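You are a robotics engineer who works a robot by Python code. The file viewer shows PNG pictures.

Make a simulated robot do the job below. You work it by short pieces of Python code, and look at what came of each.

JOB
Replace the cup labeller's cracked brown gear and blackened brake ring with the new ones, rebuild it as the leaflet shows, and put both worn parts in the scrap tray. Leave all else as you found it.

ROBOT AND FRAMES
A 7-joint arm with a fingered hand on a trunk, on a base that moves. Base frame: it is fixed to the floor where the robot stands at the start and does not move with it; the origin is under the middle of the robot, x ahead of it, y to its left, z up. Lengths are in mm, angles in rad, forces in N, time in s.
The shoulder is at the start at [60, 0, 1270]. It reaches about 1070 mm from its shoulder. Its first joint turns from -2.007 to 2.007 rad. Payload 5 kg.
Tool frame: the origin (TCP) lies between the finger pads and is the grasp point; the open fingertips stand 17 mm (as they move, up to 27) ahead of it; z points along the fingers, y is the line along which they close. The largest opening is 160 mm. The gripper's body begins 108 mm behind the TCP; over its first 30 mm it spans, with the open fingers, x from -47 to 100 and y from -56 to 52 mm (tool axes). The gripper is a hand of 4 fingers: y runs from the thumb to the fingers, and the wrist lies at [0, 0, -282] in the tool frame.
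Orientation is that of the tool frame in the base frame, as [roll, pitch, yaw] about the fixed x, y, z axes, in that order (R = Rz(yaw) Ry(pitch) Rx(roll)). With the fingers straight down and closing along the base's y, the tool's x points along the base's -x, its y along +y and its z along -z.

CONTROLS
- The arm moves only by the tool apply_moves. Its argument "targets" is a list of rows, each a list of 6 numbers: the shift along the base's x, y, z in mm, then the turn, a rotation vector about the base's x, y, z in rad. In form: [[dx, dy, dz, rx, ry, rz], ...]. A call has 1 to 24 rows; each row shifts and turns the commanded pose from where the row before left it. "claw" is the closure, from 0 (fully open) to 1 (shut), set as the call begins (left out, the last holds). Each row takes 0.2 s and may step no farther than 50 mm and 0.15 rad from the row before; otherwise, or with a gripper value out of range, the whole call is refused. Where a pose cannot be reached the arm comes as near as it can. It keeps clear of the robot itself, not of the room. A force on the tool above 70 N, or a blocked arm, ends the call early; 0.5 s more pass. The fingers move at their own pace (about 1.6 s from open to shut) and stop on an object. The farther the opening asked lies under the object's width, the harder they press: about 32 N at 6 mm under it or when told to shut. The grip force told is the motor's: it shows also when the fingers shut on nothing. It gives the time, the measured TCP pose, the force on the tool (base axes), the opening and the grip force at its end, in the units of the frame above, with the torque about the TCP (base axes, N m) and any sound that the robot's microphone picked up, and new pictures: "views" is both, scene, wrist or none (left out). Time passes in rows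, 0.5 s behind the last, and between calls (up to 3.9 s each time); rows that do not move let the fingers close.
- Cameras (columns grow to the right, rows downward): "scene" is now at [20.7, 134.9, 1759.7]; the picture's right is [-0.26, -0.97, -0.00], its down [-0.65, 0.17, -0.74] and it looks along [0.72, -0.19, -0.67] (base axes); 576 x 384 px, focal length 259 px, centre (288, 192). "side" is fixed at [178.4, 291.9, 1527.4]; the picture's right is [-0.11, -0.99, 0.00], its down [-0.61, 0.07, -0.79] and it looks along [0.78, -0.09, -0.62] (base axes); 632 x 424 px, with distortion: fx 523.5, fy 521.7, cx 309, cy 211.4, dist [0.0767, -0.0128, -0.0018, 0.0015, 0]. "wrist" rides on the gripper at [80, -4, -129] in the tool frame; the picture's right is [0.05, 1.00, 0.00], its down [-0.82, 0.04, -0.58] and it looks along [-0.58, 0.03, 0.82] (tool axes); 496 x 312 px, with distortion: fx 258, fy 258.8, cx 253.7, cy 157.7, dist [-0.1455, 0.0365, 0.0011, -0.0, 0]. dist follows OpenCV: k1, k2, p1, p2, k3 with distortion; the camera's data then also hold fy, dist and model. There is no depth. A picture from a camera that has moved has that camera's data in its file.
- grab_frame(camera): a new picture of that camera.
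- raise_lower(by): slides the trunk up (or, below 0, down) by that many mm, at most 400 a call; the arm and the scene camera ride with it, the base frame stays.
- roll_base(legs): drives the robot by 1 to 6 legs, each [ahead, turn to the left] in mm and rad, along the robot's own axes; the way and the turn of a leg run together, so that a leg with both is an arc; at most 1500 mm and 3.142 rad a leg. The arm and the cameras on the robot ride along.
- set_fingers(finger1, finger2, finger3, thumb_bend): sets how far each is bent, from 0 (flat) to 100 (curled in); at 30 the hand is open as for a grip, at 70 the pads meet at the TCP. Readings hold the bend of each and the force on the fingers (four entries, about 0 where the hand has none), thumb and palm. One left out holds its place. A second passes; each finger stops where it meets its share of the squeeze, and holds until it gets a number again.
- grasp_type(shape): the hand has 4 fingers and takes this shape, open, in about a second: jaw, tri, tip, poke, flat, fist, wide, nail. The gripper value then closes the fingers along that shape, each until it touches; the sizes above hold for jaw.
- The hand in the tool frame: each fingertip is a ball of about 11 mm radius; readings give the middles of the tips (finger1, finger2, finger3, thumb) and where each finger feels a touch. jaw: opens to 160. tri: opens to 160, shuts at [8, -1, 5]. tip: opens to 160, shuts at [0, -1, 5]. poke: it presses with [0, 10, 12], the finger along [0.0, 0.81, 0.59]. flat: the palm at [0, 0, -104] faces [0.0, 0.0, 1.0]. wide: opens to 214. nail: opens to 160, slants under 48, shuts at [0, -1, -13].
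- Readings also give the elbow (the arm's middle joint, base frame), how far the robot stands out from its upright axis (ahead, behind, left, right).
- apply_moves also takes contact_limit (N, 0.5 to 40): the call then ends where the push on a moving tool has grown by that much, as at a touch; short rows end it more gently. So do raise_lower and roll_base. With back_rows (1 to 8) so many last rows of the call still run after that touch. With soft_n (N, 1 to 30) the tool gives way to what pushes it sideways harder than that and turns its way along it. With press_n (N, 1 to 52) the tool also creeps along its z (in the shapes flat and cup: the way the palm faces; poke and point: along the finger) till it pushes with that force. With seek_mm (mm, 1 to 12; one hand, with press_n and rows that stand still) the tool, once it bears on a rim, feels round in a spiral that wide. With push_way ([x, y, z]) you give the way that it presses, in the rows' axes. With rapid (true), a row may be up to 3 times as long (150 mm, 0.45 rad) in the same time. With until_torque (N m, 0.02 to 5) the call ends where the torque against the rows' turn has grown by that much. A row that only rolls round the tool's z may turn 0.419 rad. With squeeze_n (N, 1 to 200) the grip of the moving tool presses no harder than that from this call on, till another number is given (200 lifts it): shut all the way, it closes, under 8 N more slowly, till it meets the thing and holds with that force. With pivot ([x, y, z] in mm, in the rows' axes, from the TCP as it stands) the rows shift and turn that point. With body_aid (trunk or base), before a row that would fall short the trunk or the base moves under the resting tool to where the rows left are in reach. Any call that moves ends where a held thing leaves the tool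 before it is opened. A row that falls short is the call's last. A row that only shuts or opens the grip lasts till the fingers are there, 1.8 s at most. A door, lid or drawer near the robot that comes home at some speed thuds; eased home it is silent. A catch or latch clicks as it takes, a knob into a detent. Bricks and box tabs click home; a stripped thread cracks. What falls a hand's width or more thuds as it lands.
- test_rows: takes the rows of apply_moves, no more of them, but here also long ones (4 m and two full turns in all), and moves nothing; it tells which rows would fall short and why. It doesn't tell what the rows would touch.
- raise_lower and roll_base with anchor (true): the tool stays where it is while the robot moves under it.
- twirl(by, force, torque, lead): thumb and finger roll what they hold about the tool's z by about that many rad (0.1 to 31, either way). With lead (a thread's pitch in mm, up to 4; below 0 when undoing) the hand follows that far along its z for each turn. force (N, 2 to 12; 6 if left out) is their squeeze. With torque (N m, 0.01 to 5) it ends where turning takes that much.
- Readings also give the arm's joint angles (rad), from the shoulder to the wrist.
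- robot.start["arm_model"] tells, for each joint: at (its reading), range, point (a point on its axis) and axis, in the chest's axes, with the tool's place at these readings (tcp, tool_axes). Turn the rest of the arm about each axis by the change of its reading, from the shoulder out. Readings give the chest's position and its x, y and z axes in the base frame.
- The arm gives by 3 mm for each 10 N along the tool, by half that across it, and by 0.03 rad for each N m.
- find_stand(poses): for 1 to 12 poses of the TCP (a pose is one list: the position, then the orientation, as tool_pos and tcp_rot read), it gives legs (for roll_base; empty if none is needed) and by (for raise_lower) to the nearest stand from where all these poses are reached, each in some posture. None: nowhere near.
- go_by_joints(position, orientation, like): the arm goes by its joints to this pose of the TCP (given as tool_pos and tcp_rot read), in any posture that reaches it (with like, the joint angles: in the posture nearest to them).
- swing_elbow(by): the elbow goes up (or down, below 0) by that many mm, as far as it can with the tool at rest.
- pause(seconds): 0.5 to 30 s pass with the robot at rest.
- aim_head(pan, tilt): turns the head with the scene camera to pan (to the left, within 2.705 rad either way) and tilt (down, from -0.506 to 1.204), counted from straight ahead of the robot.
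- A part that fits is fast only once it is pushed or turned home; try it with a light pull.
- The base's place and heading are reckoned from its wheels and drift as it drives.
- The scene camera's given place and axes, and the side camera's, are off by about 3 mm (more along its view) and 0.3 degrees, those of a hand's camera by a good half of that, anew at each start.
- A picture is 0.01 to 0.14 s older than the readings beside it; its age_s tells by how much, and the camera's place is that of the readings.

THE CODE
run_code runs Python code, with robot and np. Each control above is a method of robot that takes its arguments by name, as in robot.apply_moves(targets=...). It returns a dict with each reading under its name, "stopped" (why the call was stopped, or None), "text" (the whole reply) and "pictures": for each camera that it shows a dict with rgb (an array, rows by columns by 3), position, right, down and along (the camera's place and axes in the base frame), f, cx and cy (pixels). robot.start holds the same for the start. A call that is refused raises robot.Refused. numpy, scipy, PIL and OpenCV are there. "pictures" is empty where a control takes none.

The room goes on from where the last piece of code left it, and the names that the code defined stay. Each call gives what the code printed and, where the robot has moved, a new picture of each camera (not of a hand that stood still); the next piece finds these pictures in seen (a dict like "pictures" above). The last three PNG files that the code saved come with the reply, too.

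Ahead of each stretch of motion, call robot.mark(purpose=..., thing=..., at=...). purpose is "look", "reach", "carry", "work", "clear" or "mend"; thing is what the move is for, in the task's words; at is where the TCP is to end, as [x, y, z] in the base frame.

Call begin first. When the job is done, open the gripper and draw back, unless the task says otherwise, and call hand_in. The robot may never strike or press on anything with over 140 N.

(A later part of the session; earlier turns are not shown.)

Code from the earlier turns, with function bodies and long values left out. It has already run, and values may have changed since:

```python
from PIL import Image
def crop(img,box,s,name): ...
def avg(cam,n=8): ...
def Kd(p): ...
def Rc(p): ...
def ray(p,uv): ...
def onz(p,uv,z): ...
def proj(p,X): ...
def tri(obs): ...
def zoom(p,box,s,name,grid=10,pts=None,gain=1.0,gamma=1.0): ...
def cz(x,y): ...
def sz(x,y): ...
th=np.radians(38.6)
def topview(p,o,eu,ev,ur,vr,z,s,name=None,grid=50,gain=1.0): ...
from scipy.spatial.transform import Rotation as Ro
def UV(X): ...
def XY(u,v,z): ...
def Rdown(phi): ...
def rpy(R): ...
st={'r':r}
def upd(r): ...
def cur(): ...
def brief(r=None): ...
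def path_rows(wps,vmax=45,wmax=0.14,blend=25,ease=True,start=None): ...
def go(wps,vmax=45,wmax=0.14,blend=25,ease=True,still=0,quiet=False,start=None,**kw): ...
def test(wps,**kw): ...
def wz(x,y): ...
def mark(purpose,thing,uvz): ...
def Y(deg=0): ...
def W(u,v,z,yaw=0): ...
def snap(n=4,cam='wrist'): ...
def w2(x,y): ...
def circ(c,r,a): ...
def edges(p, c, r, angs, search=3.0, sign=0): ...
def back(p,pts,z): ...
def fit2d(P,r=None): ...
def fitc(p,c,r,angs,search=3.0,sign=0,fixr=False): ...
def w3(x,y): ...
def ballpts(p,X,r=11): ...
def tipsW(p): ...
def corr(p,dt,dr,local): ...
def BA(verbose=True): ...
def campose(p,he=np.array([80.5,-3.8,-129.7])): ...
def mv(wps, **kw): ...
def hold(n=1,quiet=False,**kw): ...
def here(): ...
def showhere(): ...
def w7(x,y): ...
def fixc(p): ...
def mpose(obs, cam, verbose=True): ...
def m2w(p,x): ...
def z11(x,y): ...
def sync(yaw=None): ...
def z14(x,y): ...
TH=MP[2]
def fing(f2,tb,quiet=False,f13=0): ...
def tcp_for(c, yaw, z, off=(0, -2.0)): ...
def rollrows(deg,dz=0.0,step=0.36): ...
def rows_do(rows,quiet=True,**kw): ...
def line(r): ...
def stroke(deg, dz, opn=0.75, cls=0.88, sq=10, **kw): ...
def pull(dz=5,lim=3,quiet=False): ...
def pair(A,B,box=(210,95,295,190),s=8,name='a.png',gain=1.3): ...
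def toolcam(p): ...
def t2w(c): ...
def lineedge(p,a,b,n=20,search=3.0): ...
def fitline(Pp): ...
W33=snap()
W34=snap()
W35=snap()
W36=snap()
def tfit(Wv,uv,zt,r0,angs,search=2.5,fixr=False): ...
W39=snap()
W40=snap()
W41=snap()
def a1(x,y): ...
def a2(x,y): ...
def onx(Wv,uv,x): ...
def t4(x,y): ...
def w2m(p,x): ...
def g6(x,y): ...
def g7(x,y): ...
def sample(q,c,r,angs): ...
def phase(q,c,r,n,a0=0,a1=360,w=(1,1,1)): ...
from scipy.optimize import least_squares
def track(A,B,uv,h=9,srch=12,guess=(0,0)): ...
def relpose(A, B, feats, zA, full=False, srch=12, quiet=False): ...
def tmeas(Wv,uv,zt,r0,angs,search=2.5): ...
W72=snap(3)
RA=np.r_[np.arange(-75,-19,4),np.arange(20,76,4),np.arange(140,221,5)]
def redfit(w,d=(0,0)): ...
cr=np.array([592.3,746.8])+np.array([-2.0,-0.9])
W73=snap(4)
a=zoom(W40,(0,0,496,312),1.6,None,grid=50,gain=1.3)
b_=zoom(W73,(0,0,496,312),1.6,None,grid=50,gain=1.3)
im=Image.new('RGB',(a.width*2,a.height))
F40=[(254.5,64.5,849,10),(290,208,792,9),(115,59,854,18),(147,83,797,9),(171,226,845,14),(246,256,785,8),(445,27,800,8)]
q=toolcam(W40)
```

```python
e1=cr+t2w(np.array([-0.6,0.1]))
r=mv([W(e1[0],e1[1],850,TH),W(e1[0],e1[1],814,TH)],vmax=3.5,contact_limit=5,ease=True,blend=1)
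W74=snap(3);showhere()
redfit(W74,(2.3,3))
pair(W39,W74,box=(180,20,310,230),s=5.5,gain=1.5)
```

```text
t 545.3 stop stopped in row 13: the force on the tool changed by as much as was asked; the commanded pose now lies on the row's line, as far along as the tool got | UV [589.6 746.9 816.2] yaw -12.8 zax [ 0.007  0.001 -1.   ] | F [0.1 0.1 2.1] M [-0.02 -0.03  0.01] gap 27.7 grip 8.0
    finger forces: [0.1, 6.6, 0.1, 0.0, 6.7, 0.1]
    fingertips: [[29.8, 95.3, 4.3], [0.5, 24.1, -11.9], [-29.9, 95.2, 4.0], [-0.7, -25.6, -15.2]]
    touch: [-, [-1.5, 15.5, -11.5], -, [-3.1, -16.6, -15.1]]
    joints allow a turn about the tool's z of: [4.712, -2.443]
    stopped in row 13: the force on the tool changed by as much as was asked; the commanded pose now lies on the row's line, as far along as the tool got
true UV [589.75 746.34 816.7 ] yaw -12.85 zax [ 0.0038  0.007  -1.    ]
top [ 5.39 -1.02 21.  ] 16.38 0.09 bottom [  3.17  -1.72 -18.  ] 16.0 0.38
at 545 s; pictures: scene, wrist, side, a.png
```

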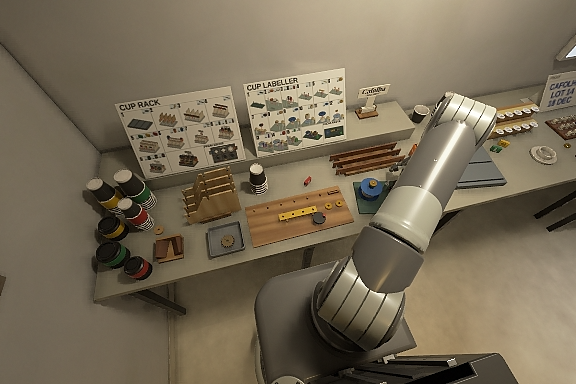

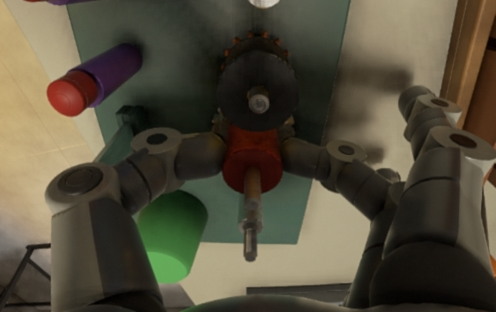

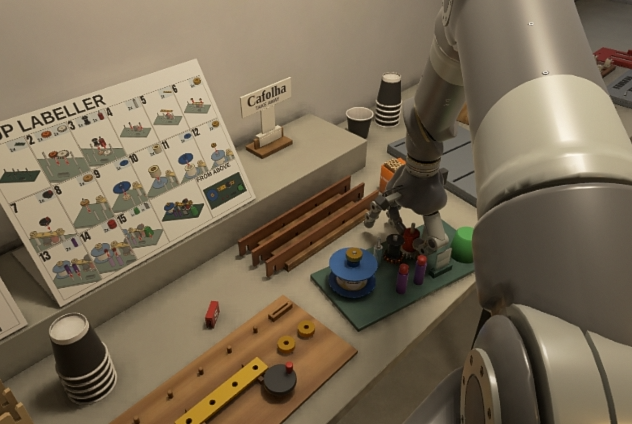

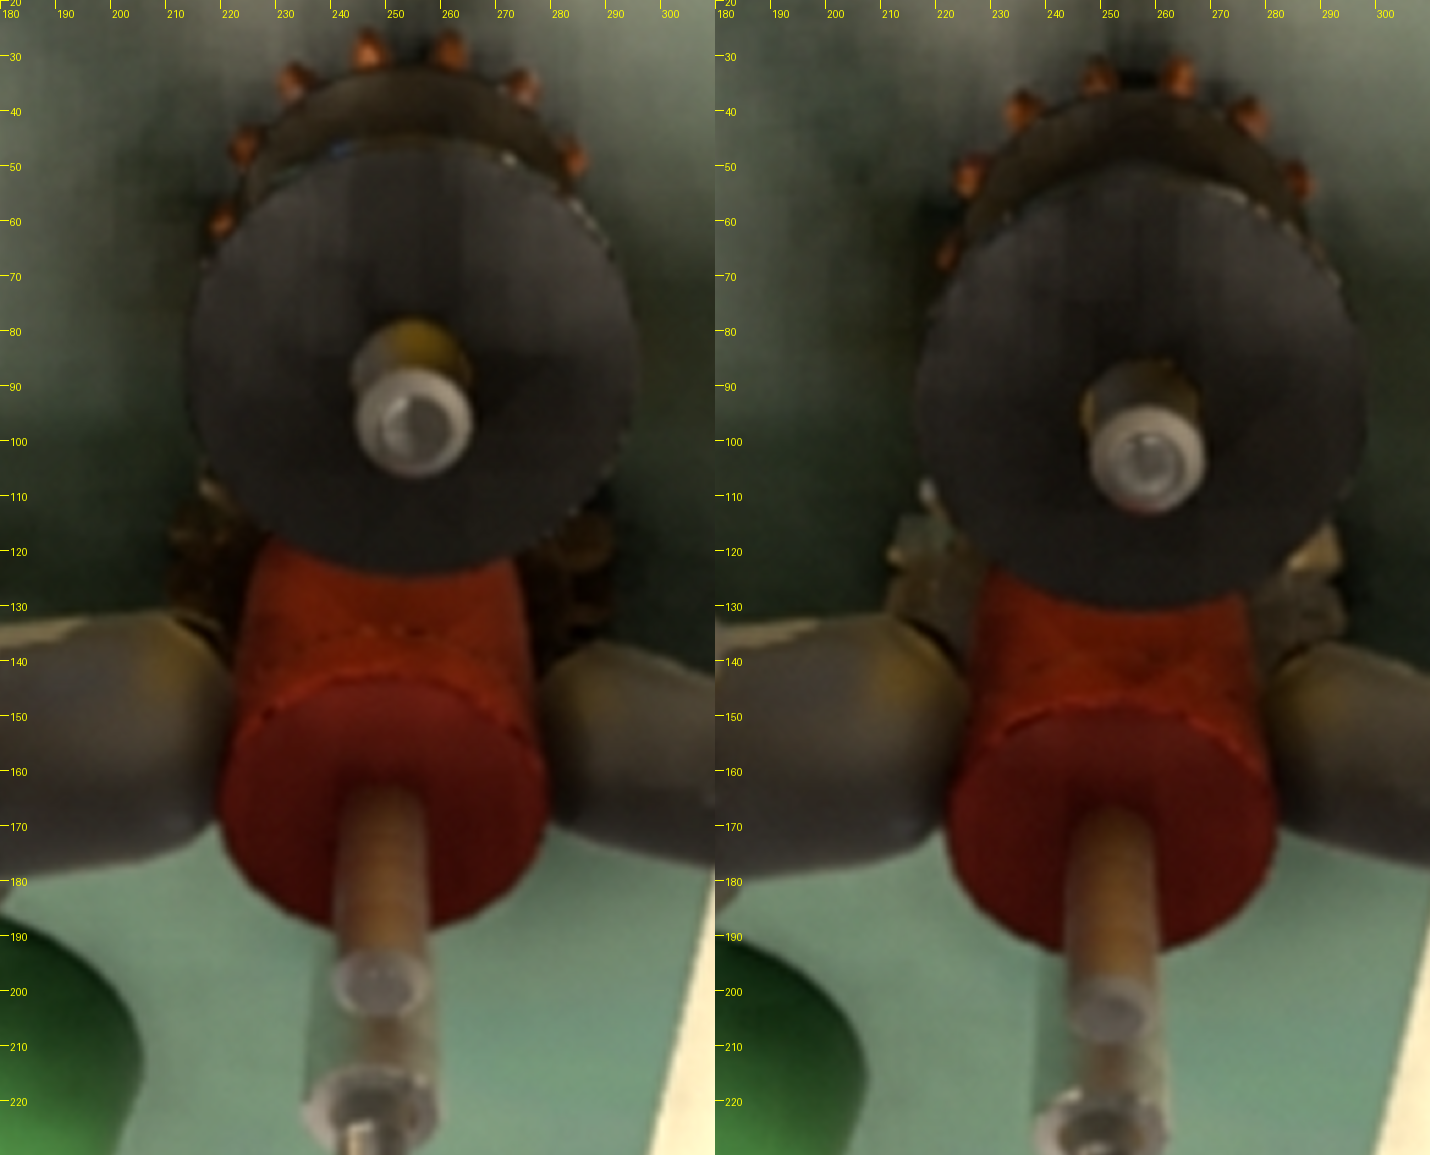

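```python
st['cmd']=(XY(e1[0],e1[1],816.5),Y(TH))
mark('clear','red roller',(e1[0],e1[1],900))
r=hold(2,claw=0.72)
ims=[zoom(w,(0,0,496,312),1.6,None,grid=50,gain=1.3) for w in (W33,W34,W35,W36)]
im=Image.new('RGB',(ims[0].width*2,ims[0].height*2))
for i,a in enumerate(ims): im.paste(a,((i%2)*a.width,(i//2)*a.height))
im.save('b.png')
for n in range(28,38):
    w=globals()['W%d'%n]
    p,R=campose(w);print(n,UV(p).round(1),round(float(np.degrees(np.arctan2(R[1,1],R[0,1])-th)),1),w['tips'][[1,3]].tolist() if 'tips' in w else None)
```

```text
t 547.0 stop None | UV [590.  745.8 815.9] yaw -12.8 zax [-0.001 -0.004 -1.   ] | F [-0.4  0.2 -0.1] M [-0.01  0.02  0.02] gap 46.8 grip 0.0
    mean force: [0.03, -0.12, 0.59]
    finger forces: [0.0, 0.1, 0.0, 0.0, 0.0, 0.0]
    fingertips: [[29.7, 124.5, -13.8], [-0.4, 33.6, -11.9], [-29.9, 122.3, -12.6], [0.3, -34.8, -14.3]]
    joints allow a turn about the tool's z of: [4.712, -2.443]
28 [250.1 740.8 787.9] -0.2 [[0.2, 31.1, -12.0], [0.3, -34.3, -13.7]]
29 [632.9 734.8 878.6] -69.9 [[0.2, 31.1, -12.0], [0.3, -34.3, -13.7]]
30 [296.2 741.3 798.6] 0.2 [[-0.2, 22.7, -11.7], [-0.7, -25.1, -13.9]]
31 [295.9 741.1 786.5] 0.2 [[-0.1, 34.1, -11.3], [0.0, -33.4, -13.9]]
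32 [569.9 749.9 874.2] -12.9 [[-0.3, 32.9, -12.5], [0.0, -33.4, -13.9]]
33 [571.6 750.7 841.4] -12.9 [[-0.3, 21.4, -12.6], [-0.1, -23.7, -15.0]]
34 [572.6 750.5 867.1] -12.9 [[0.4, 20.4, -12.1], [0.3, -22.5, -13.9]]
35 [116.8 745.2 810.8] 0.5 [[0.4, 20.4, -12.1], [0.3, -22.5, -13.9]]
36 [115.3 743.5 797.6] 0.5 [[0.1, 30.9, -11.9], [-0.9, -33.5, -13.8]]
37 [546.6 756.1 894.7] -12.6 [[0.1, 30.9, -11.9], [-0.9, -33.5, -13.8]]
at 547 s; pictures: scene, wrist, side, b.png
```

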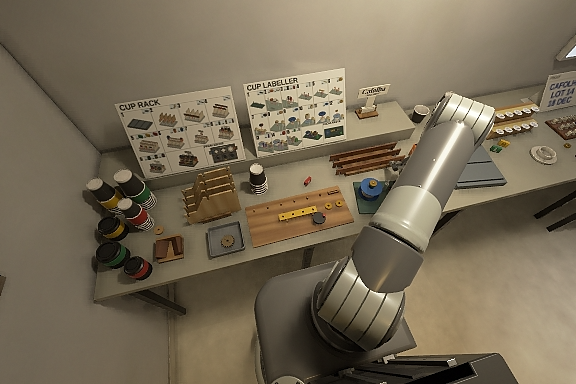

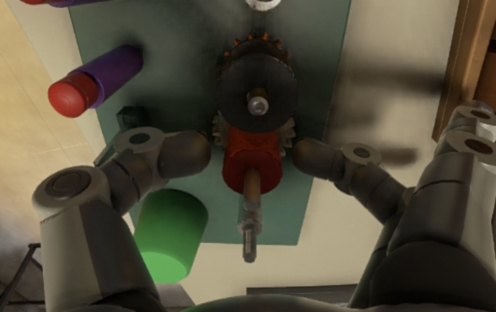

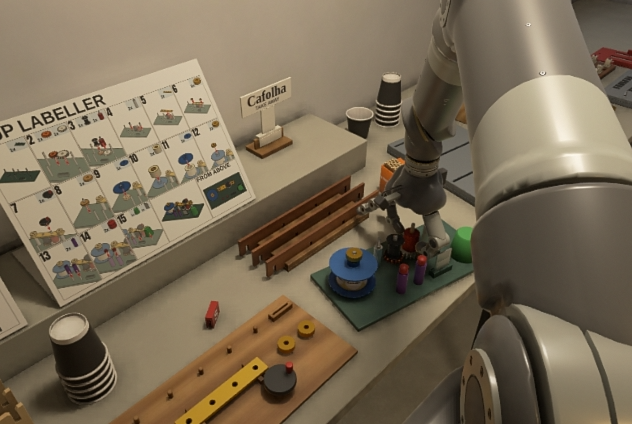

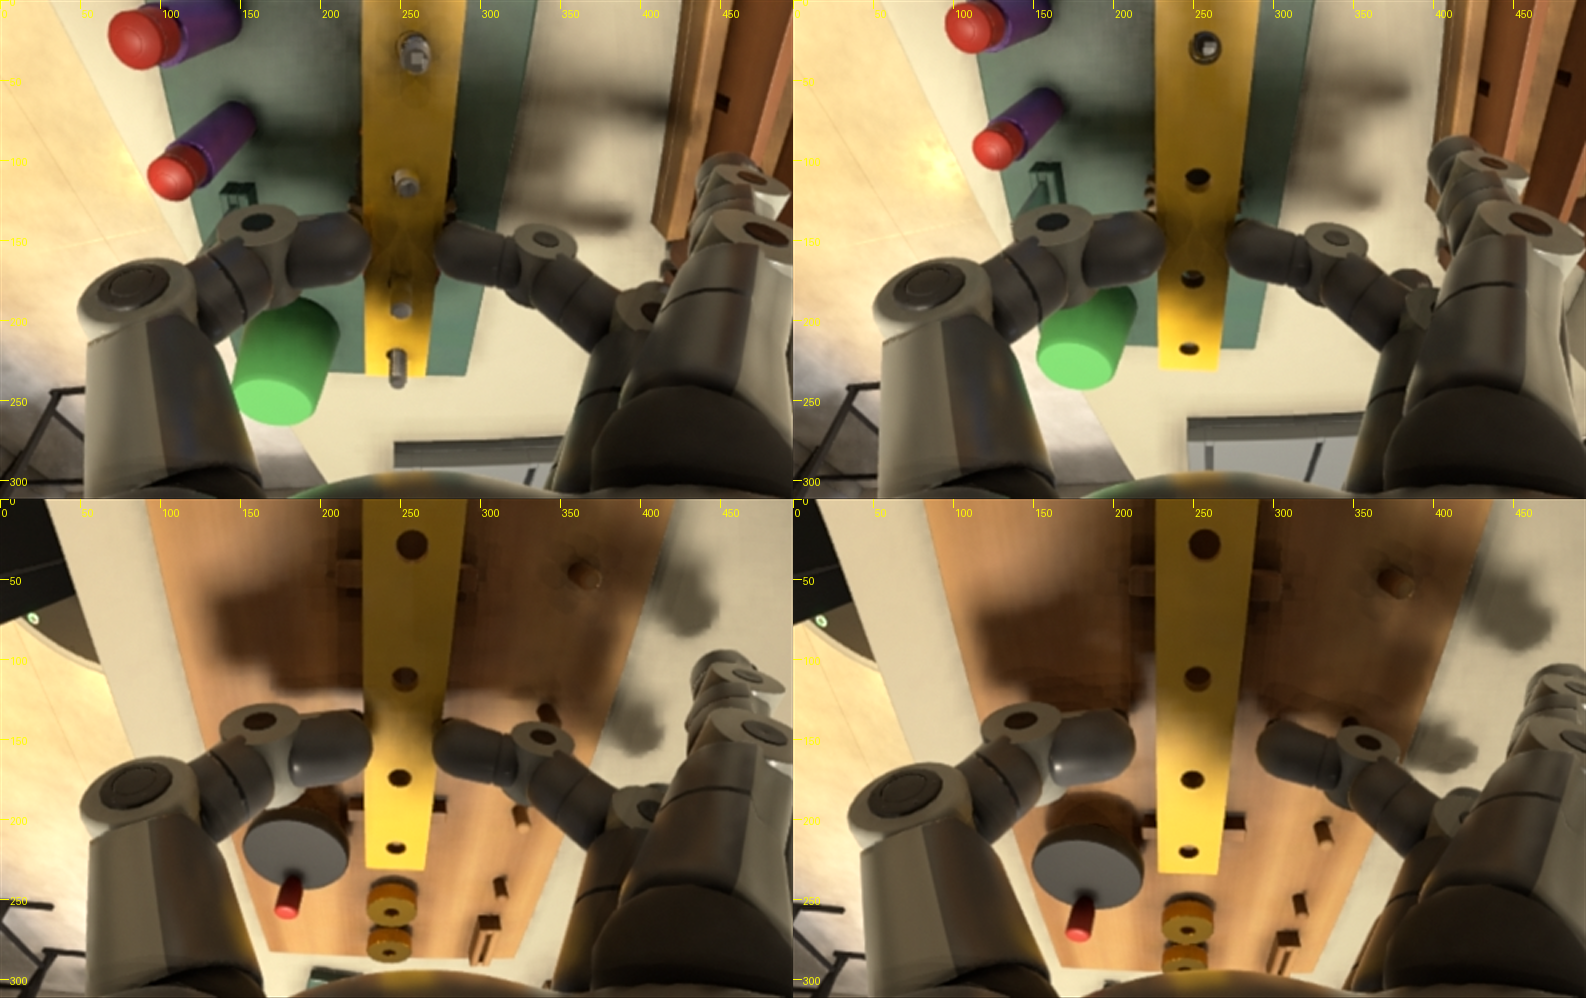

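```python
mark('reach','bridge',(116.3,744.2,798.8))
r=mv([W(e1[0],e1[1],908,TH),W(380,745,915,-5),W(116.3,744.2,880,0.55),W(116.3,744.2,809,0.55)],vmax=44,blend=30,claw=0.72)
showhere()
W75=snap(4)
F36=[(256.5,28,804,14),(252,111,804,11),(248.5,175,804,10),(246,220,804,8),(229,233,804,6),(264,234,804,6)]
s=relpose(W36,W75,F36,798.5,srch=16)
pair(W36,W75,box=(190,0,320,250),s=4.5,gain=1.3)
```

```text
t 550.7 stop None | UV [115.  744.9 808.6] yaw 0.4 zax [-0.002  0.001 -1.   ] | F [-0.  -0.2  0.4] M [-0.03 -0.    0.01] gap 46.9 grip 0.1
    finger forces: [0.1, 0.0, 0.0, 0.0, 0.0, 0.0]
    fingertips: [[29.6, 123.6, -13.4], [-0.4, 33.6, -11.9], [-30.0, 125.0, -15.0], [0.3, -34.8, -14.3]]
    joints allow a turn about the tool's z of: [4.538, -3.84]
true UV [113.71 743.94 807.14] yaw 0.32 zax [-0.002  -0.0012 -1.    ]
   (256.5, 28) -> [254.71  28.42] 0.97
   (252, 111) -> [251.15 106.3 ] 0.95
   (248.5, 175) -> [248.05 167.85] 0.98
   (246, 220) -> [245.98 211.97] 1.0
   (229, 233) -> [229.68 224.94] 0.99
   (264, 234) -> [263.15 225.88] 1.0
scene shift (tool UV) [ 1.42 -0.45 -9.06] rot mrad [3.3] res 0.13
at 551 s; pictures: scene, wrist, side, a.png
```

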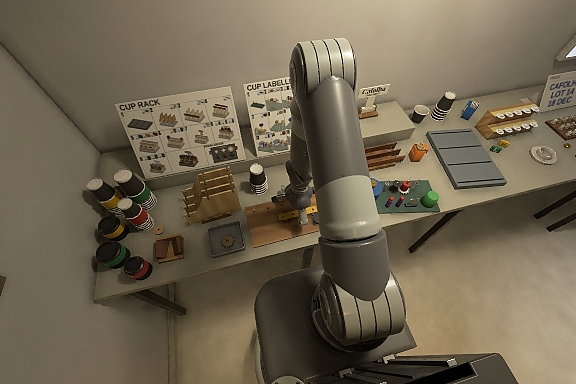

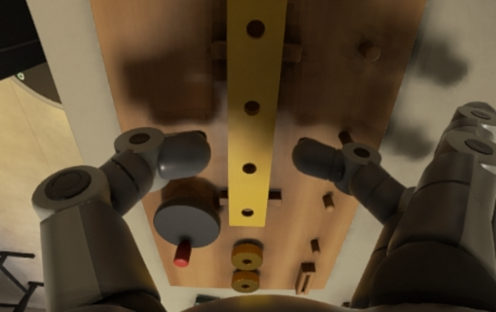

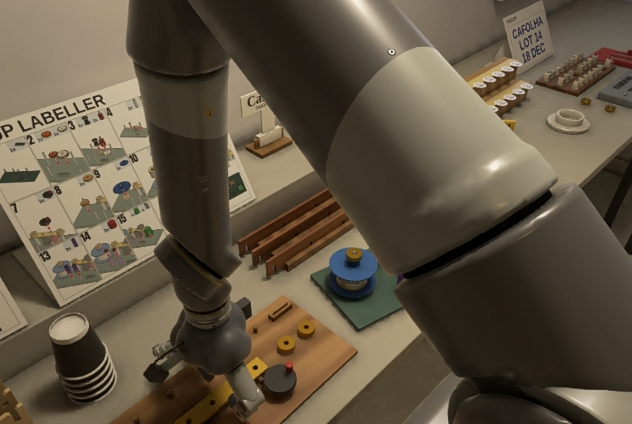

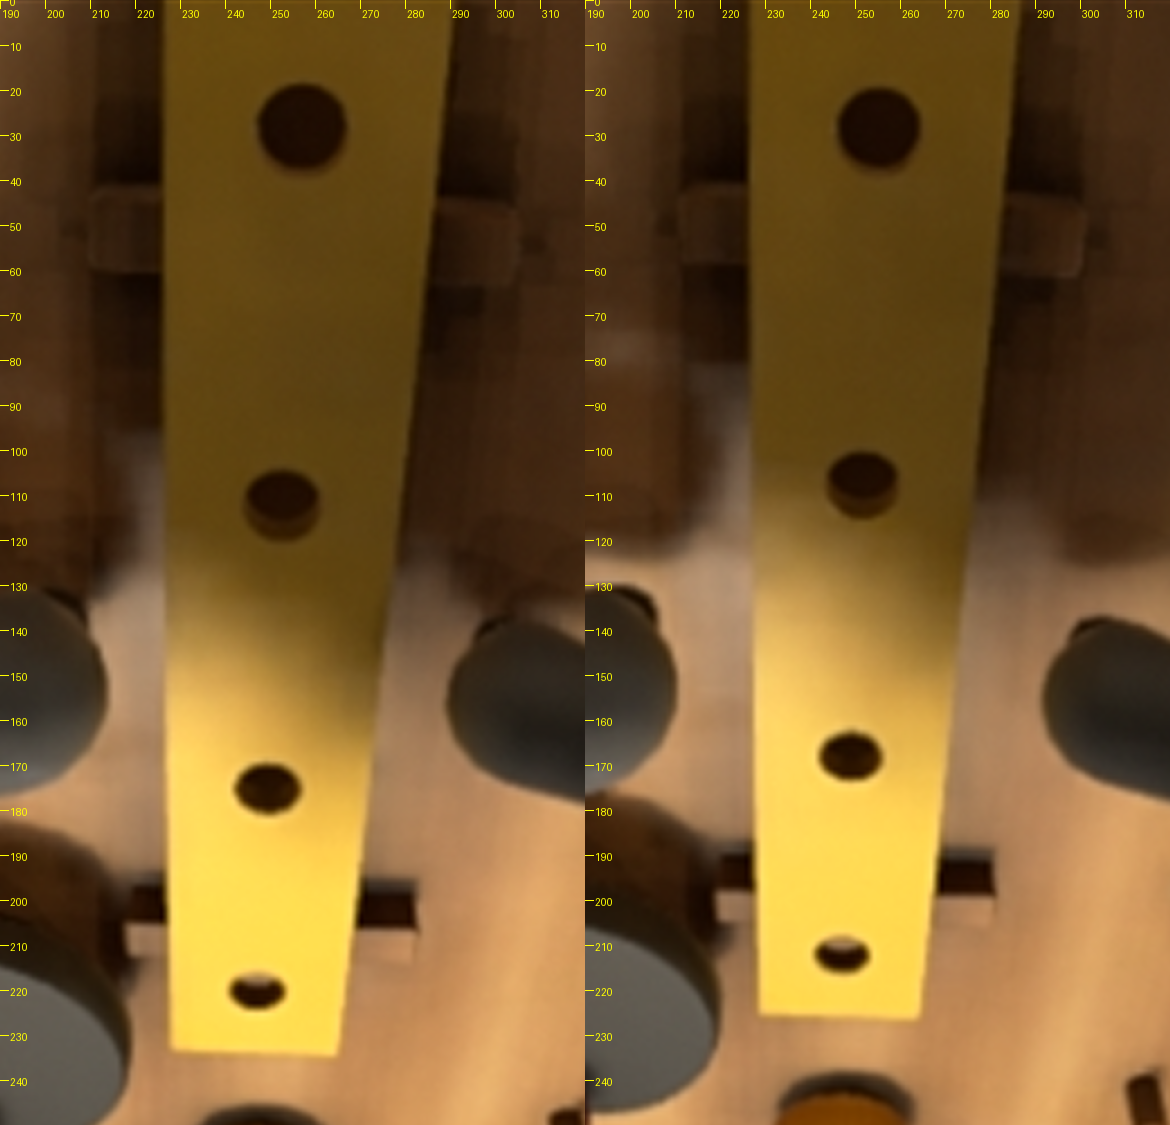

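```python
bp=np.array([116.3,744.2])+t2w(np.array([1.3,-0.45]))
r=mv([W(bp[0],bp[1],799.8,0.6)],vmax=5,quiet=True)
r=hold(4,claw=0.9,squeeze_n=10)
mark('carry','bridge',(571,751,842.5))
r=mv([W(bp[0],bp[1],815,0.6)],vmax=4)
W76=snap(4)
F35=[(257,28,804,14),(252.5,111,804,11),(249.5,174,804,10),(247,218,804,8),(229,230,804,6),(264,231,804,6)]
s=relpose(W35,W76,F35,798.5,srch=10,full=True)
pair(W35,W76,box=(190,0,320,250),s=4.5,gain=1.3)
```

```text
t 554.0 stop None | UV [117.  744.1 800.5] yaw 0.4 zax [-0.     0.003 -1.   ] | F [ 0.9 -0.   1.7] M [-0.02 -0.01  0.01] gap 18.9 grip 10.0
    mean force: [0.1, 0.01, 0.41]
    finger forces: [0.0, 8.5, 0.0, 0.0, 8.0, 0.1]
    fingertips: [[30.3, 100.3, 2.4], [0.4, 18.5, -12.3], [-30.5, 102.5, 0.5], [0.3, -23.5, -13.7]]
    touch: [-, [-1.4, 12.4, -3.0], -, [0.9, -15.2, -2.2]]
    joints allow a turn about the tool's z of: [4.538, -3.84]
t 555.4 stop None | UV [116.4 743.9 814.7] yaw 0.4 zax [-0.     0.003 -1.   ] | F [ 0.6  0.  -1.1] M [-0.    0.01  0.02] gap 18.8 grip 9.6
    finger forces: [0.0, 8.0, 0.0, 0.0, 8.0, 0.0]
    fingertips: [[30.1, 95.3, 4.1], [0.4, 18.5, -12.3], [-29.5, 103.4, 1.4], [0.3, -23.5, -13.7]]
    touch: [-, [0.5, 12.7, -1.2], -, [0.8, -15.3, -2.1]]
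    joints allow a turn about the tool's z of: [4.538, -3.84]
   (257, 28) -> [254.47  25.57] 0.98
   (252.5, 111) -> [250.42 108.99] 0.99
   (249.5, 174) -> [247.73 173.43] 0.98
   (247, 218) -> [245.56 219.  ] 0.99
   (229, 230) -> [227.45 231.21] 0.97
   (264, 231) -> [262.89 231.66] 0.83
scene shift (tool UV) [-1.06 -1.12  0.88] rot mrad [  1.5 -11.1  -5.6] res 0.44
at 555 s; pictures: scene, wrist, side, a.png
```

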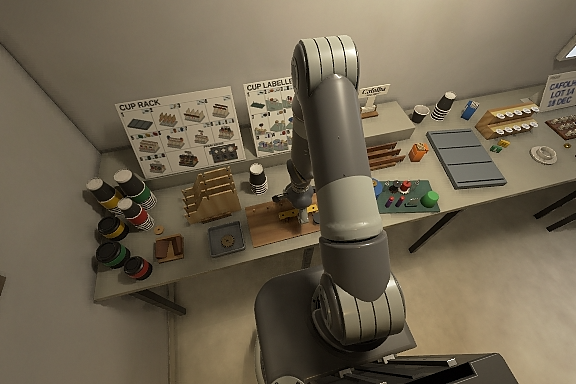

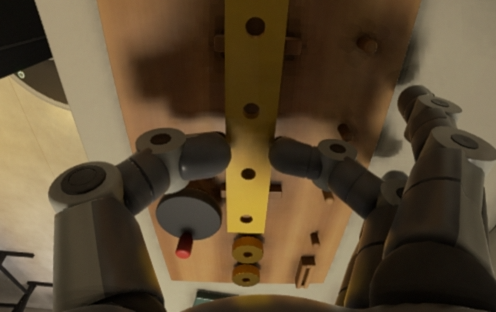

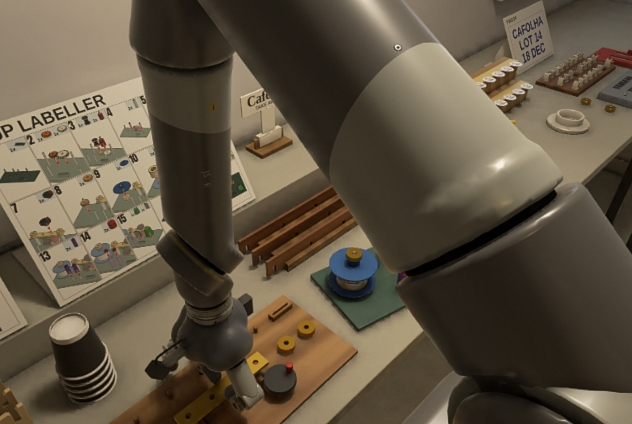

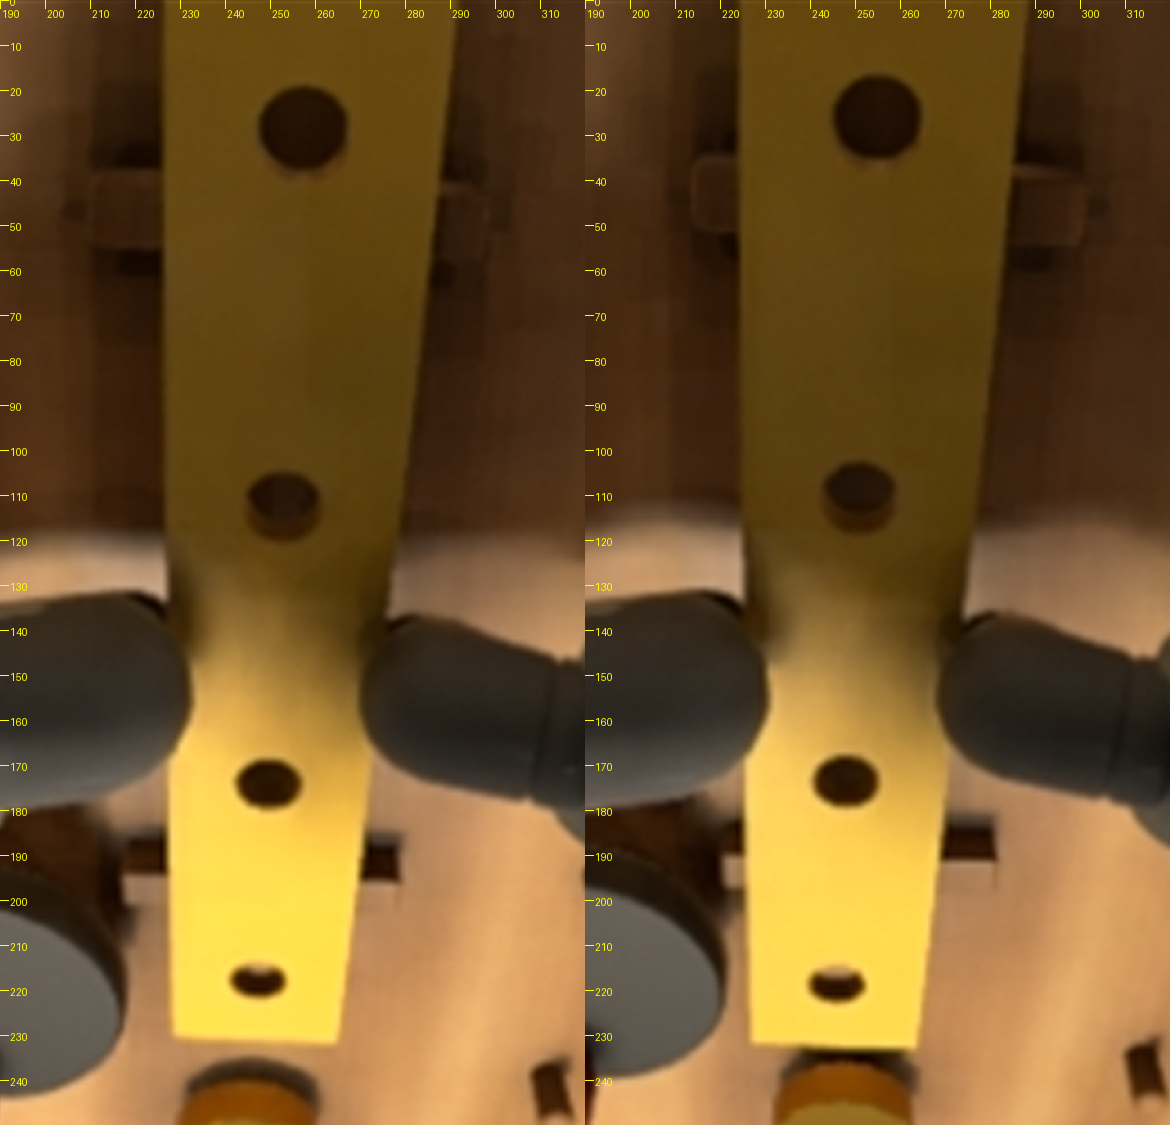

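```python
cbz=np.array([571,751])+np.array([1.0,0.8])
r=mv([W(bp[0]+5,bp[1],905,0.6),W(cbz[0],cbz[1],905,TH),W(cbz[0],cbz[1],869,TH)],vmax=34,blend=22)
showhere()
W77=snap(5)
Fs=[(114,16,854,13),(127,92,854,16),(158,106,797,9),(289,216,792,9),(176,225,845,16),(247,261,785,8),(430,55,800,8)]
print('scene');s=relpose(W34,W77,Fs,868,srch=10)
print('bridge');Fb=[(257,29,873,14),(252.5,111,873,11),(249.5,174,873,10),(247,218,873,8),(229,230,873,6),(264,231,873,6)]
s2=relpose(W34,W77,Fb,868,srch=8,full=True)
pair(W34,W77,box=(215,5,295,245),s=5.5,gain=1.3)
```

```text
t 559.5 stop None | UV [573.3 752.2 869.3] yaw -12.9 zax [ 0.003 -0.001 -1.   ] | F [-0.1 -0.3 -0.2] M [0.02 0.02 0.02] gap 18.6 grip 9.9
    finger forces: [0.0, 8.7, 0.0, 0.1, 8.5, 0.0]
    fingertips: [[30.1, 95.3, 4.1], [0.4, 18.5, -12.3], [-29.5, 103.4, 1.4], [0.3, -23.5, -13.7]]
    touch: [-, [-0.3, 11.2, -2.3], -, [0.1, -16.1, -2.0]]
    joints allow a turn about the tool's z of: [4.712, -2.618]
true UV [573.58 751.74 867.75] yaw -12.87 zax [ 3.1e-03  2.0e-04 -1.0e+00]
scene
   (114, 16) -> [110.28  13.68] 0.99
   (127, 92) -> [123.68  89.86] 0.99
   (158, 106) -> [155.32 104.15] 0.98
   (289, 216) -> [287.06 214.11] 1.0
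   (176, 225) -> [173.69 223.03] 1.0
   (247, 261) -> [245.17 259.52] 0.99
   (430, 55) -> [427.03  52.98] 1.0
scene shift (tool UV) [-1.05 -2.46 -1.27] rot mrad [0.2] res 0.4
bridge
   (257, 29) -> [262.18  34.64] 0.45
   (252.5, 111) -> [250.45 108.88] 0.99
   (249.5, 174) -> [247.89 173.68] 0.93
   (247, 218) -> [245.17 219.18] 0.98
   (229, 230) -> [227.2  230.81] 0.97
   (264, 231) -> [262.23 232.17] 0.79
scene shift (tool UV) [-2.38 -1.14  2.82] rot mrad [-1.9 -0.8 -2.5] res 0.39
at 559 s; pictures: scene, wrist, side, a.png
```

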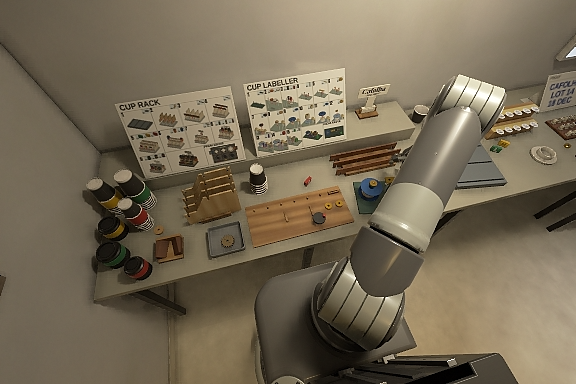

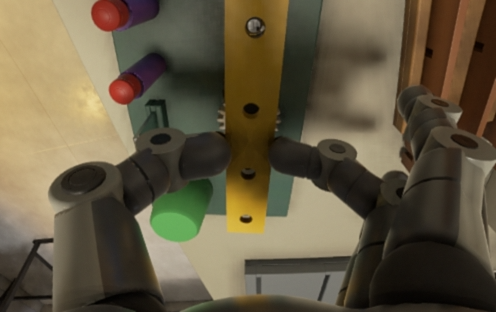

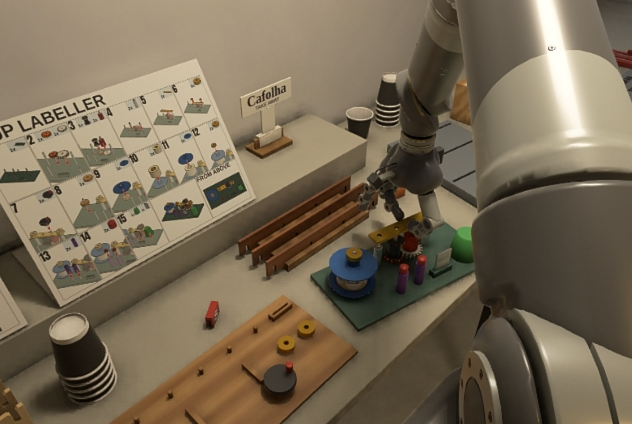

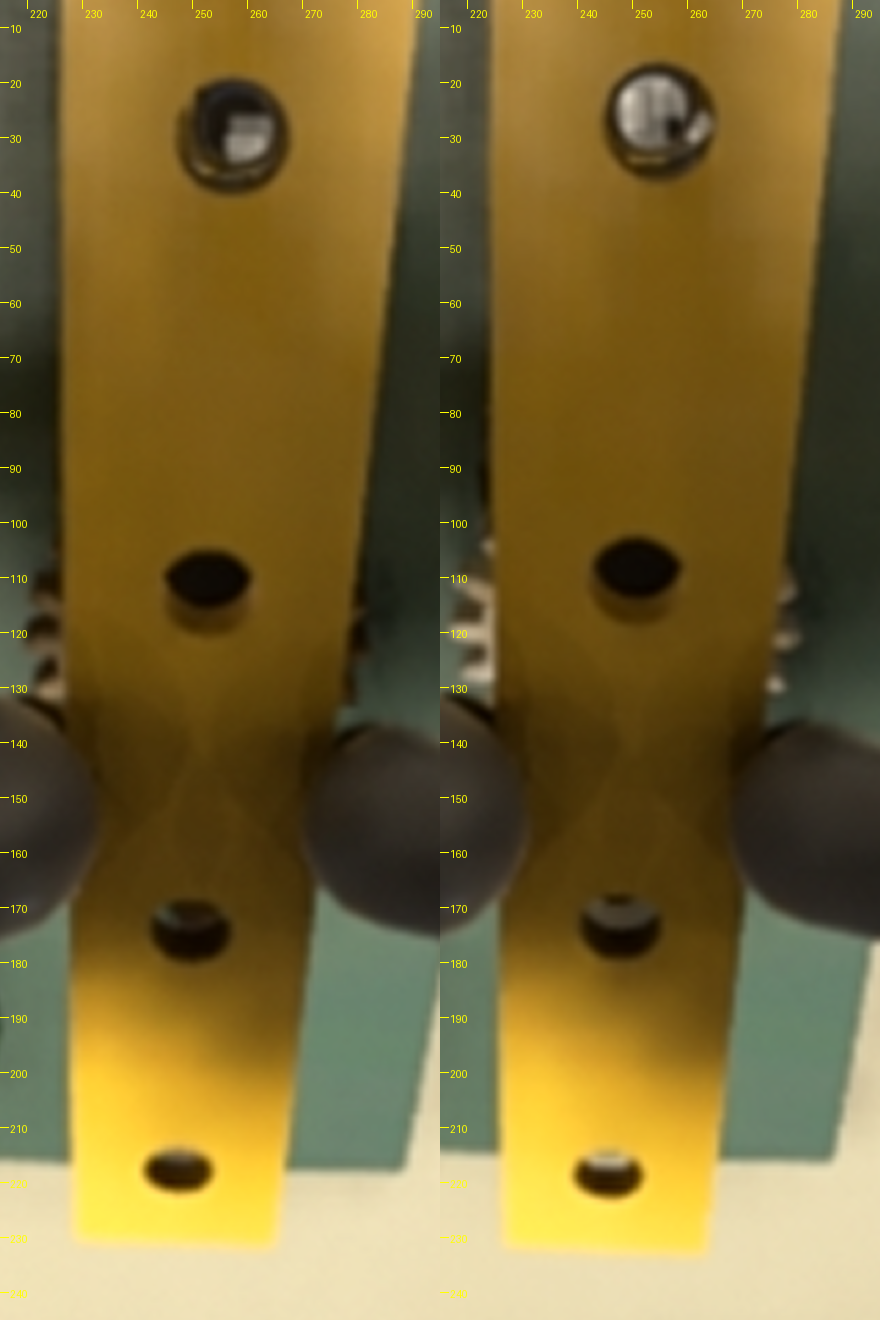

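```python
q=toolcam(W77)
for nm,w,zz in (('W33',W33,842.5),('W34',W34,868),('W77',W77,869)):
    out=[]
    for uv in ([(257,29),(252.5,112),(249.5,174),(247,218)] if nm!='W77' else [(255,26.8),(250.5,110.5),(248,173.5),(245.3,219)]):
        if nm=='W33': continue
        c,r_,res=tfit(w,uv,5.5,4.75,np.arange(0,360,10),search=1.0);out.append((c[:2].round(2).tolist(),round(r_,2)))
    print(nm,out)
print('stud A W77',UV(onz(q,(253.7,25.3),862.4-869)).round(2))
pair(W34,W77,box=(242,14,272,44),s=22,gain=1.5)
```

```text
W33 []
W34 [([-62.63, -1.93], np.float64(4.59)), ([-21.41, -1.95], np.float64(4.31)), ([19.83, -1.93], np.float64(4.35)), ([59.7, -1.71], np.float64(3.85))]
W77 [([-63.83, -3.18], np.float64(4.51)), ([-22.57, -3.15], np.float64(4.33)), ([19.19, -3.06], np.float64(4.5)), ([60.42, -2.98], np.float64(4.13))]
stud A W77 [-63.08  -3.55  -6.6 ]
at 559 s; pictures: a.png
```

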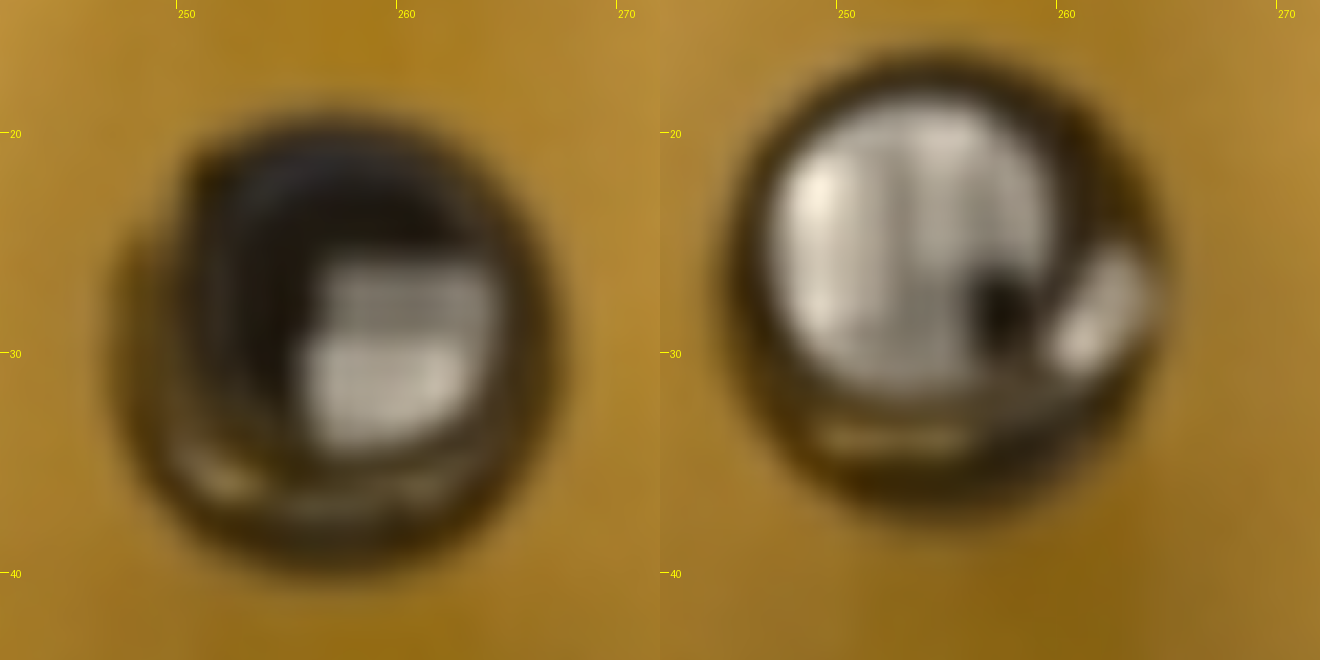

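```python
e1=cbz+t2w(np.array([0.4,-0.85]))
r=mv([W(e1[0],e1[1],866.5,TH),W(e1[0],e1[1],840,TH)],vmax=2.5,contact_limit=4,ease=True,blend=1)
W78=snap(3);showhere()
pair(W33,W78,box=(215,5,295,255),s=5.2,gain=1.3)
```

```text
t 561.4 stop stopped in row 7: the force on the tool changed by as much as was asked; the commanded pose now lies on the row's line, as far along as the tool got | UV [572.5 750.3 858.8] yaw -12.9 zax [ 0.005 -0.001 -1.   ] | F [-0.5  1.  -1.5] M [-0.01  0.02 -0.04] gap 18.9 grip 10.3
    finger forces: [0.1, 9.8, 0.0, 0.0, 9.0, 0.1]
    fingertips: [[30.1, 95.3, 4.1], [0.4, 18.5, -12.3], [-29.5, 103.4, 1.4], [0.3, -23.5, -13.7]]
    touch: [-, [-0.8, 12.4, -2.8], -, [-0.8, -16.4, -2.1]]
    joints allow a turn about the tool's z of: [4.712, -2.618]
    stopped in row 7: the force on the tool changed by as much as was asked; the commanded pose now lies on the row's line, as far along as the tool got
true UV [571.69 750.92 857.38] yaw -12.87 zax [ 0.0025  0.0015 -1.    ]
at 561 s; pictures: scene, wrist, side, a.png
```

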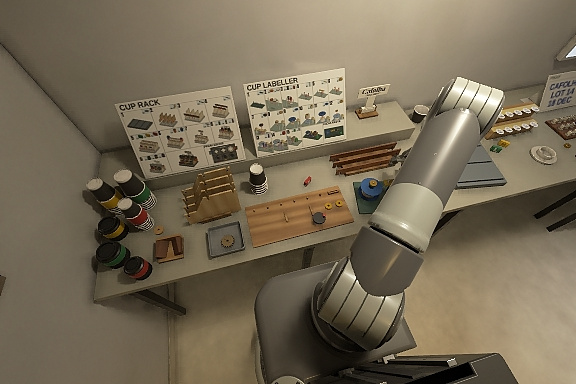

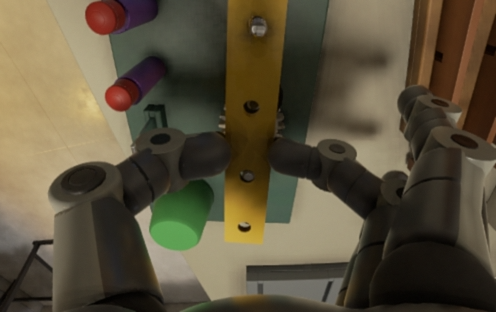

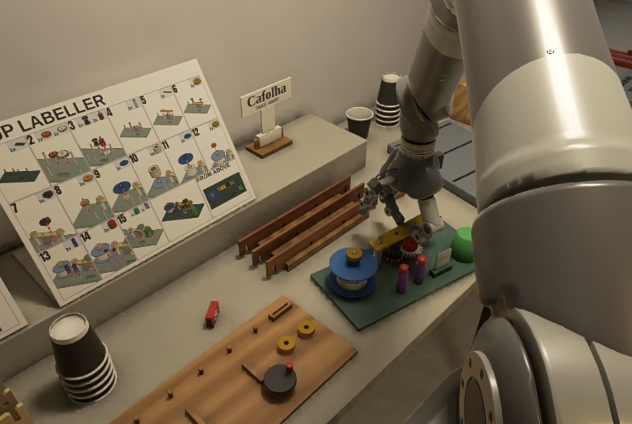

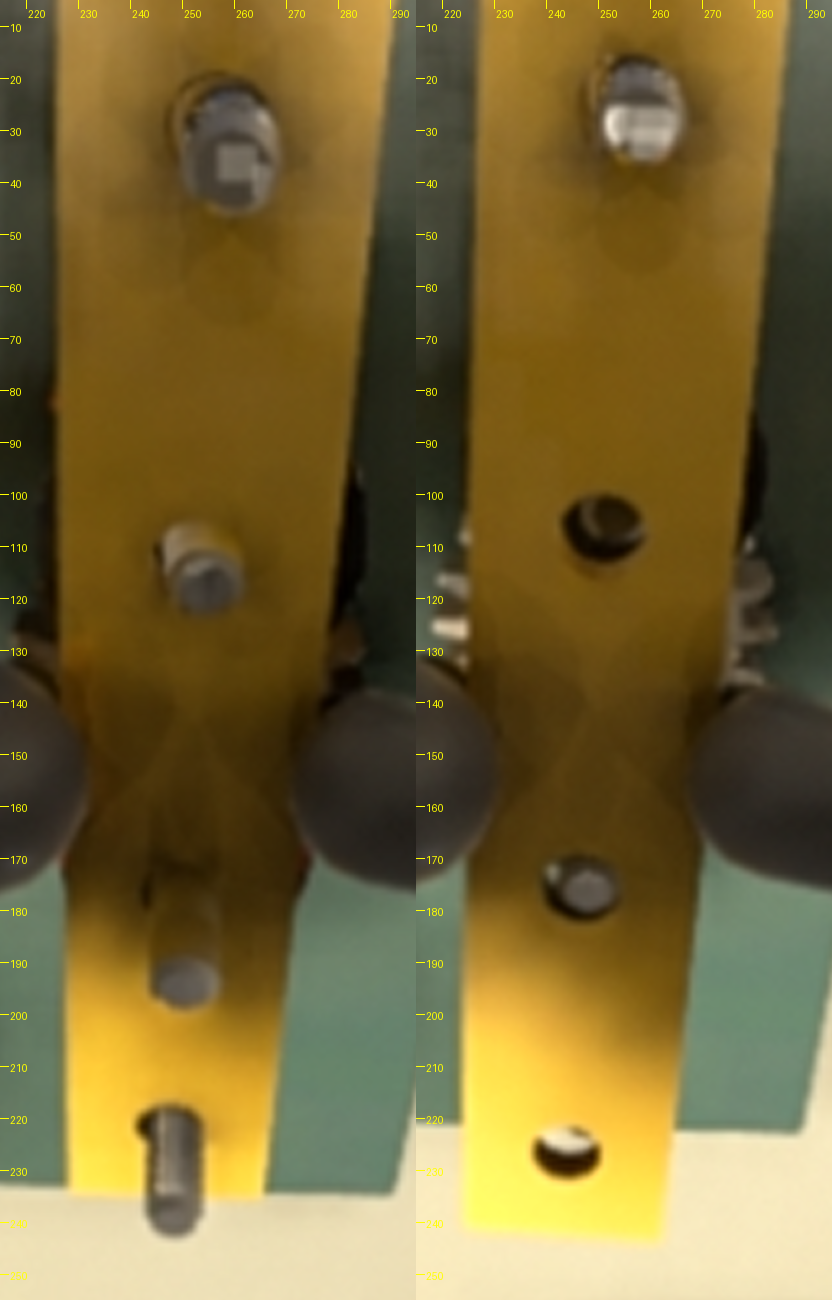

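```python
def bridgefit(w,uvs):
    q=toolcam(w)
    hu=np.array([-62.6,-20.9,20.9,62.6])
    M=np.array([XY(u,0,0) for u in hu]+[XY(76,-15,0),XY(76,15,0)])
    def f(x):
        R=Ro.from_rotvec(XY(x[3],x[4],x[5])*1e-3).as_matrix()
        Mx=M.copy();Mx[4]=XY(x[6],-x[7],0);Mx[5]=XY(x[6],x[7],0)
        X=Mx@R.T+XY(*x[:3])
        return np.r_[(proj(q,X[:len(uvs)])-np.array(uvs)).ravel(),x[3]*0.02,(x[6]-76)*0.05,(x[7]-15)*0.05]
    s=least_squares(f,[0,-2,5,0,0,0,76,15]);x=s.x
    R=Ro.from_rotvec(XY(x[3],x[4],x[5])*1e-3).as_matrix()
    print('centre',x[:3].round(2),'rot mrad (u,v,z)',x[3:6].round(1),x[6:].round(1),'res',np.abs(s.fun).max().round(2))
    H=[UV(R@XY(u,0,-6)+XY(*x[:3])).round(2) for u in hu];print(' holes underside',[h.tolist() for h in H])
zoom(W78,(215,205,275,255),16,'a.png',gain=0.9)
bridgefit(W77,[(254.8,26.9),(250.4,110.6),(247.8,173.5),(245.3,218.9),(226.3,231.6),(263.3,232.8)])
bridgefit(W78,[(256.4,25.5),(250.9,107.8),(246.6,175.4),(243.9,226.4),(223.7,241.2),(262.2,243.2)])
Fs=[(110,14,854,13),(124,90,854,16),(155,104,797,9),(287,214,792,9),(174,223,845,16),(245,259,785,8),(427,53,800,8)]
s=relpose(W77,W78,Fs,869,srch=14)
Fs2=[(114,16,854,13),(127,92,854,16),(158,106,797,9),(289,216,792,9),(176,225,845,16),(247,261,785,8),(430,55,800,8)]
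q=toolcam(W33)
print('W33 pins',[UV(onz(q,uv,z-842.3)).round(2).tolist() for uv,z in (((259.5,37),862.4),((255,117),849),((250.5,194),861),((248.3,238.5),862.4))])
print('W78 pins',[UV(onz(q,uv,z-858.2)).round(2).tolist() for uv,z in (((258.2,29),862.4),((252,104.5),849),((248,176),861))])
```

```text
centre [-1.18 -3.12  4.62] rot mrad (u,v,z) [-2.1 -6.8 -0.1] [77.3 13.9] res 0.29
 holes underside [[-63.74, -3.12, -1.81], [-22.04, -3.13, -1.53], [19.76, -3.13, -1.24], [61.46, -3.14, -0.96]]
centre [-1.36 -3.2   3.99] rot mrad (u,v,z) [   5.2 -139.2  -13.6] [77.6 13.9] res 0.52
 holes underside [[-62.51, -2.31, -10.63], [-21.22, -2.89, -4.85], [20.17, -3.47, 0.95], [61.46, -4.05, 6.74]]
   (110, 14) -> [105.22  16.86] 0.97
   (124, 90) -> [120.08  96.45] 0.98
   (155, 104) -> [154.   109.01] 0.99
   (287, 214) -> [289.69 220.62] 0.99
   (174, 223) -> [174.36 231.65] 1.0
   (245, 259) -> [246.63 265.06] 0.99
   (427, 53) -> [436.58  56.  ] 0.98
scene shift (tool UV) [0.11 2.17 9.63] rot mrad [2.] res 0.53
W33 pins [[-62.05, -1.16, 20.1], [-19.68, -0.65, 6.7], [24.01, -0.97, 18.7], [63.9, -0.72, 20.1]]
W78 pins [[-62.93, -1.5, 4.2], [-19.78, -2.33, -9.2], [23.52, -2.74, 2.8]]
at 561 s; pictures: a.png
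```

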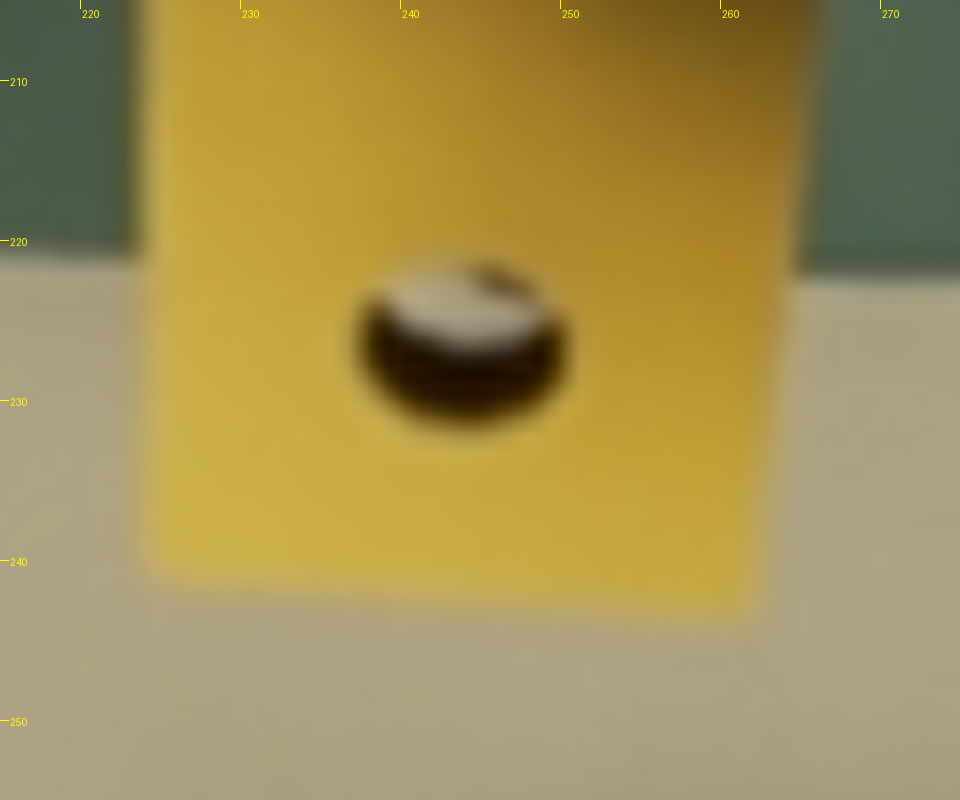

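```python
mark('mend','bridge',(572,752,860))
st['cmd']=(XY(e1[0],e1[1],858.5),Y(TH))
vax=Y(TH)[:,1]
Rb=Ro.from_rotvec(vax*0.13).as_matrix()@Y(TH+0.85)
e2=e1+t2w(np.array([0.3,1.5]))
r=mv([(XY(e2[0],e2[1],861.5),Rb)],vmax=1.0,wmax=0.03,ease=True)
W79=snap(4);showhere()
pair(W78,W79,box=(215,5,295,255),s=5.2,gain=1.3)
```

```text
t 563.0 stop None | UV [572.  751.2 861.6] yaw -12.1 zax [-0.054  0.112 -0.992] | F [ 0.7  0.2 -0.9] M [0.02 0.01 0.01] gap 18.8 grip 9.8
    finger forces: [0.1, 9.2, 0.0, 0.0, 9.0, 0.1]
    fingertips: [[30.1, 95.3, 4.1], [0.4, 18.5, -12.3], [-29.5, 103.4, 1.4], [0.3, -23.5, -13.7]]
    touch: [-, [-0.1, 12.4, -2.1], -, [1.1, -16.2, -2.7]]
    joints allow a turn about the tool's z of: [4.887, -2.269]
true UV [572.   750.63 860.44] yaw -12.21 zax [-0.1236  0.0293 -0.9919]
at 563 s; pictures: scene, wrist, side, a.png
```

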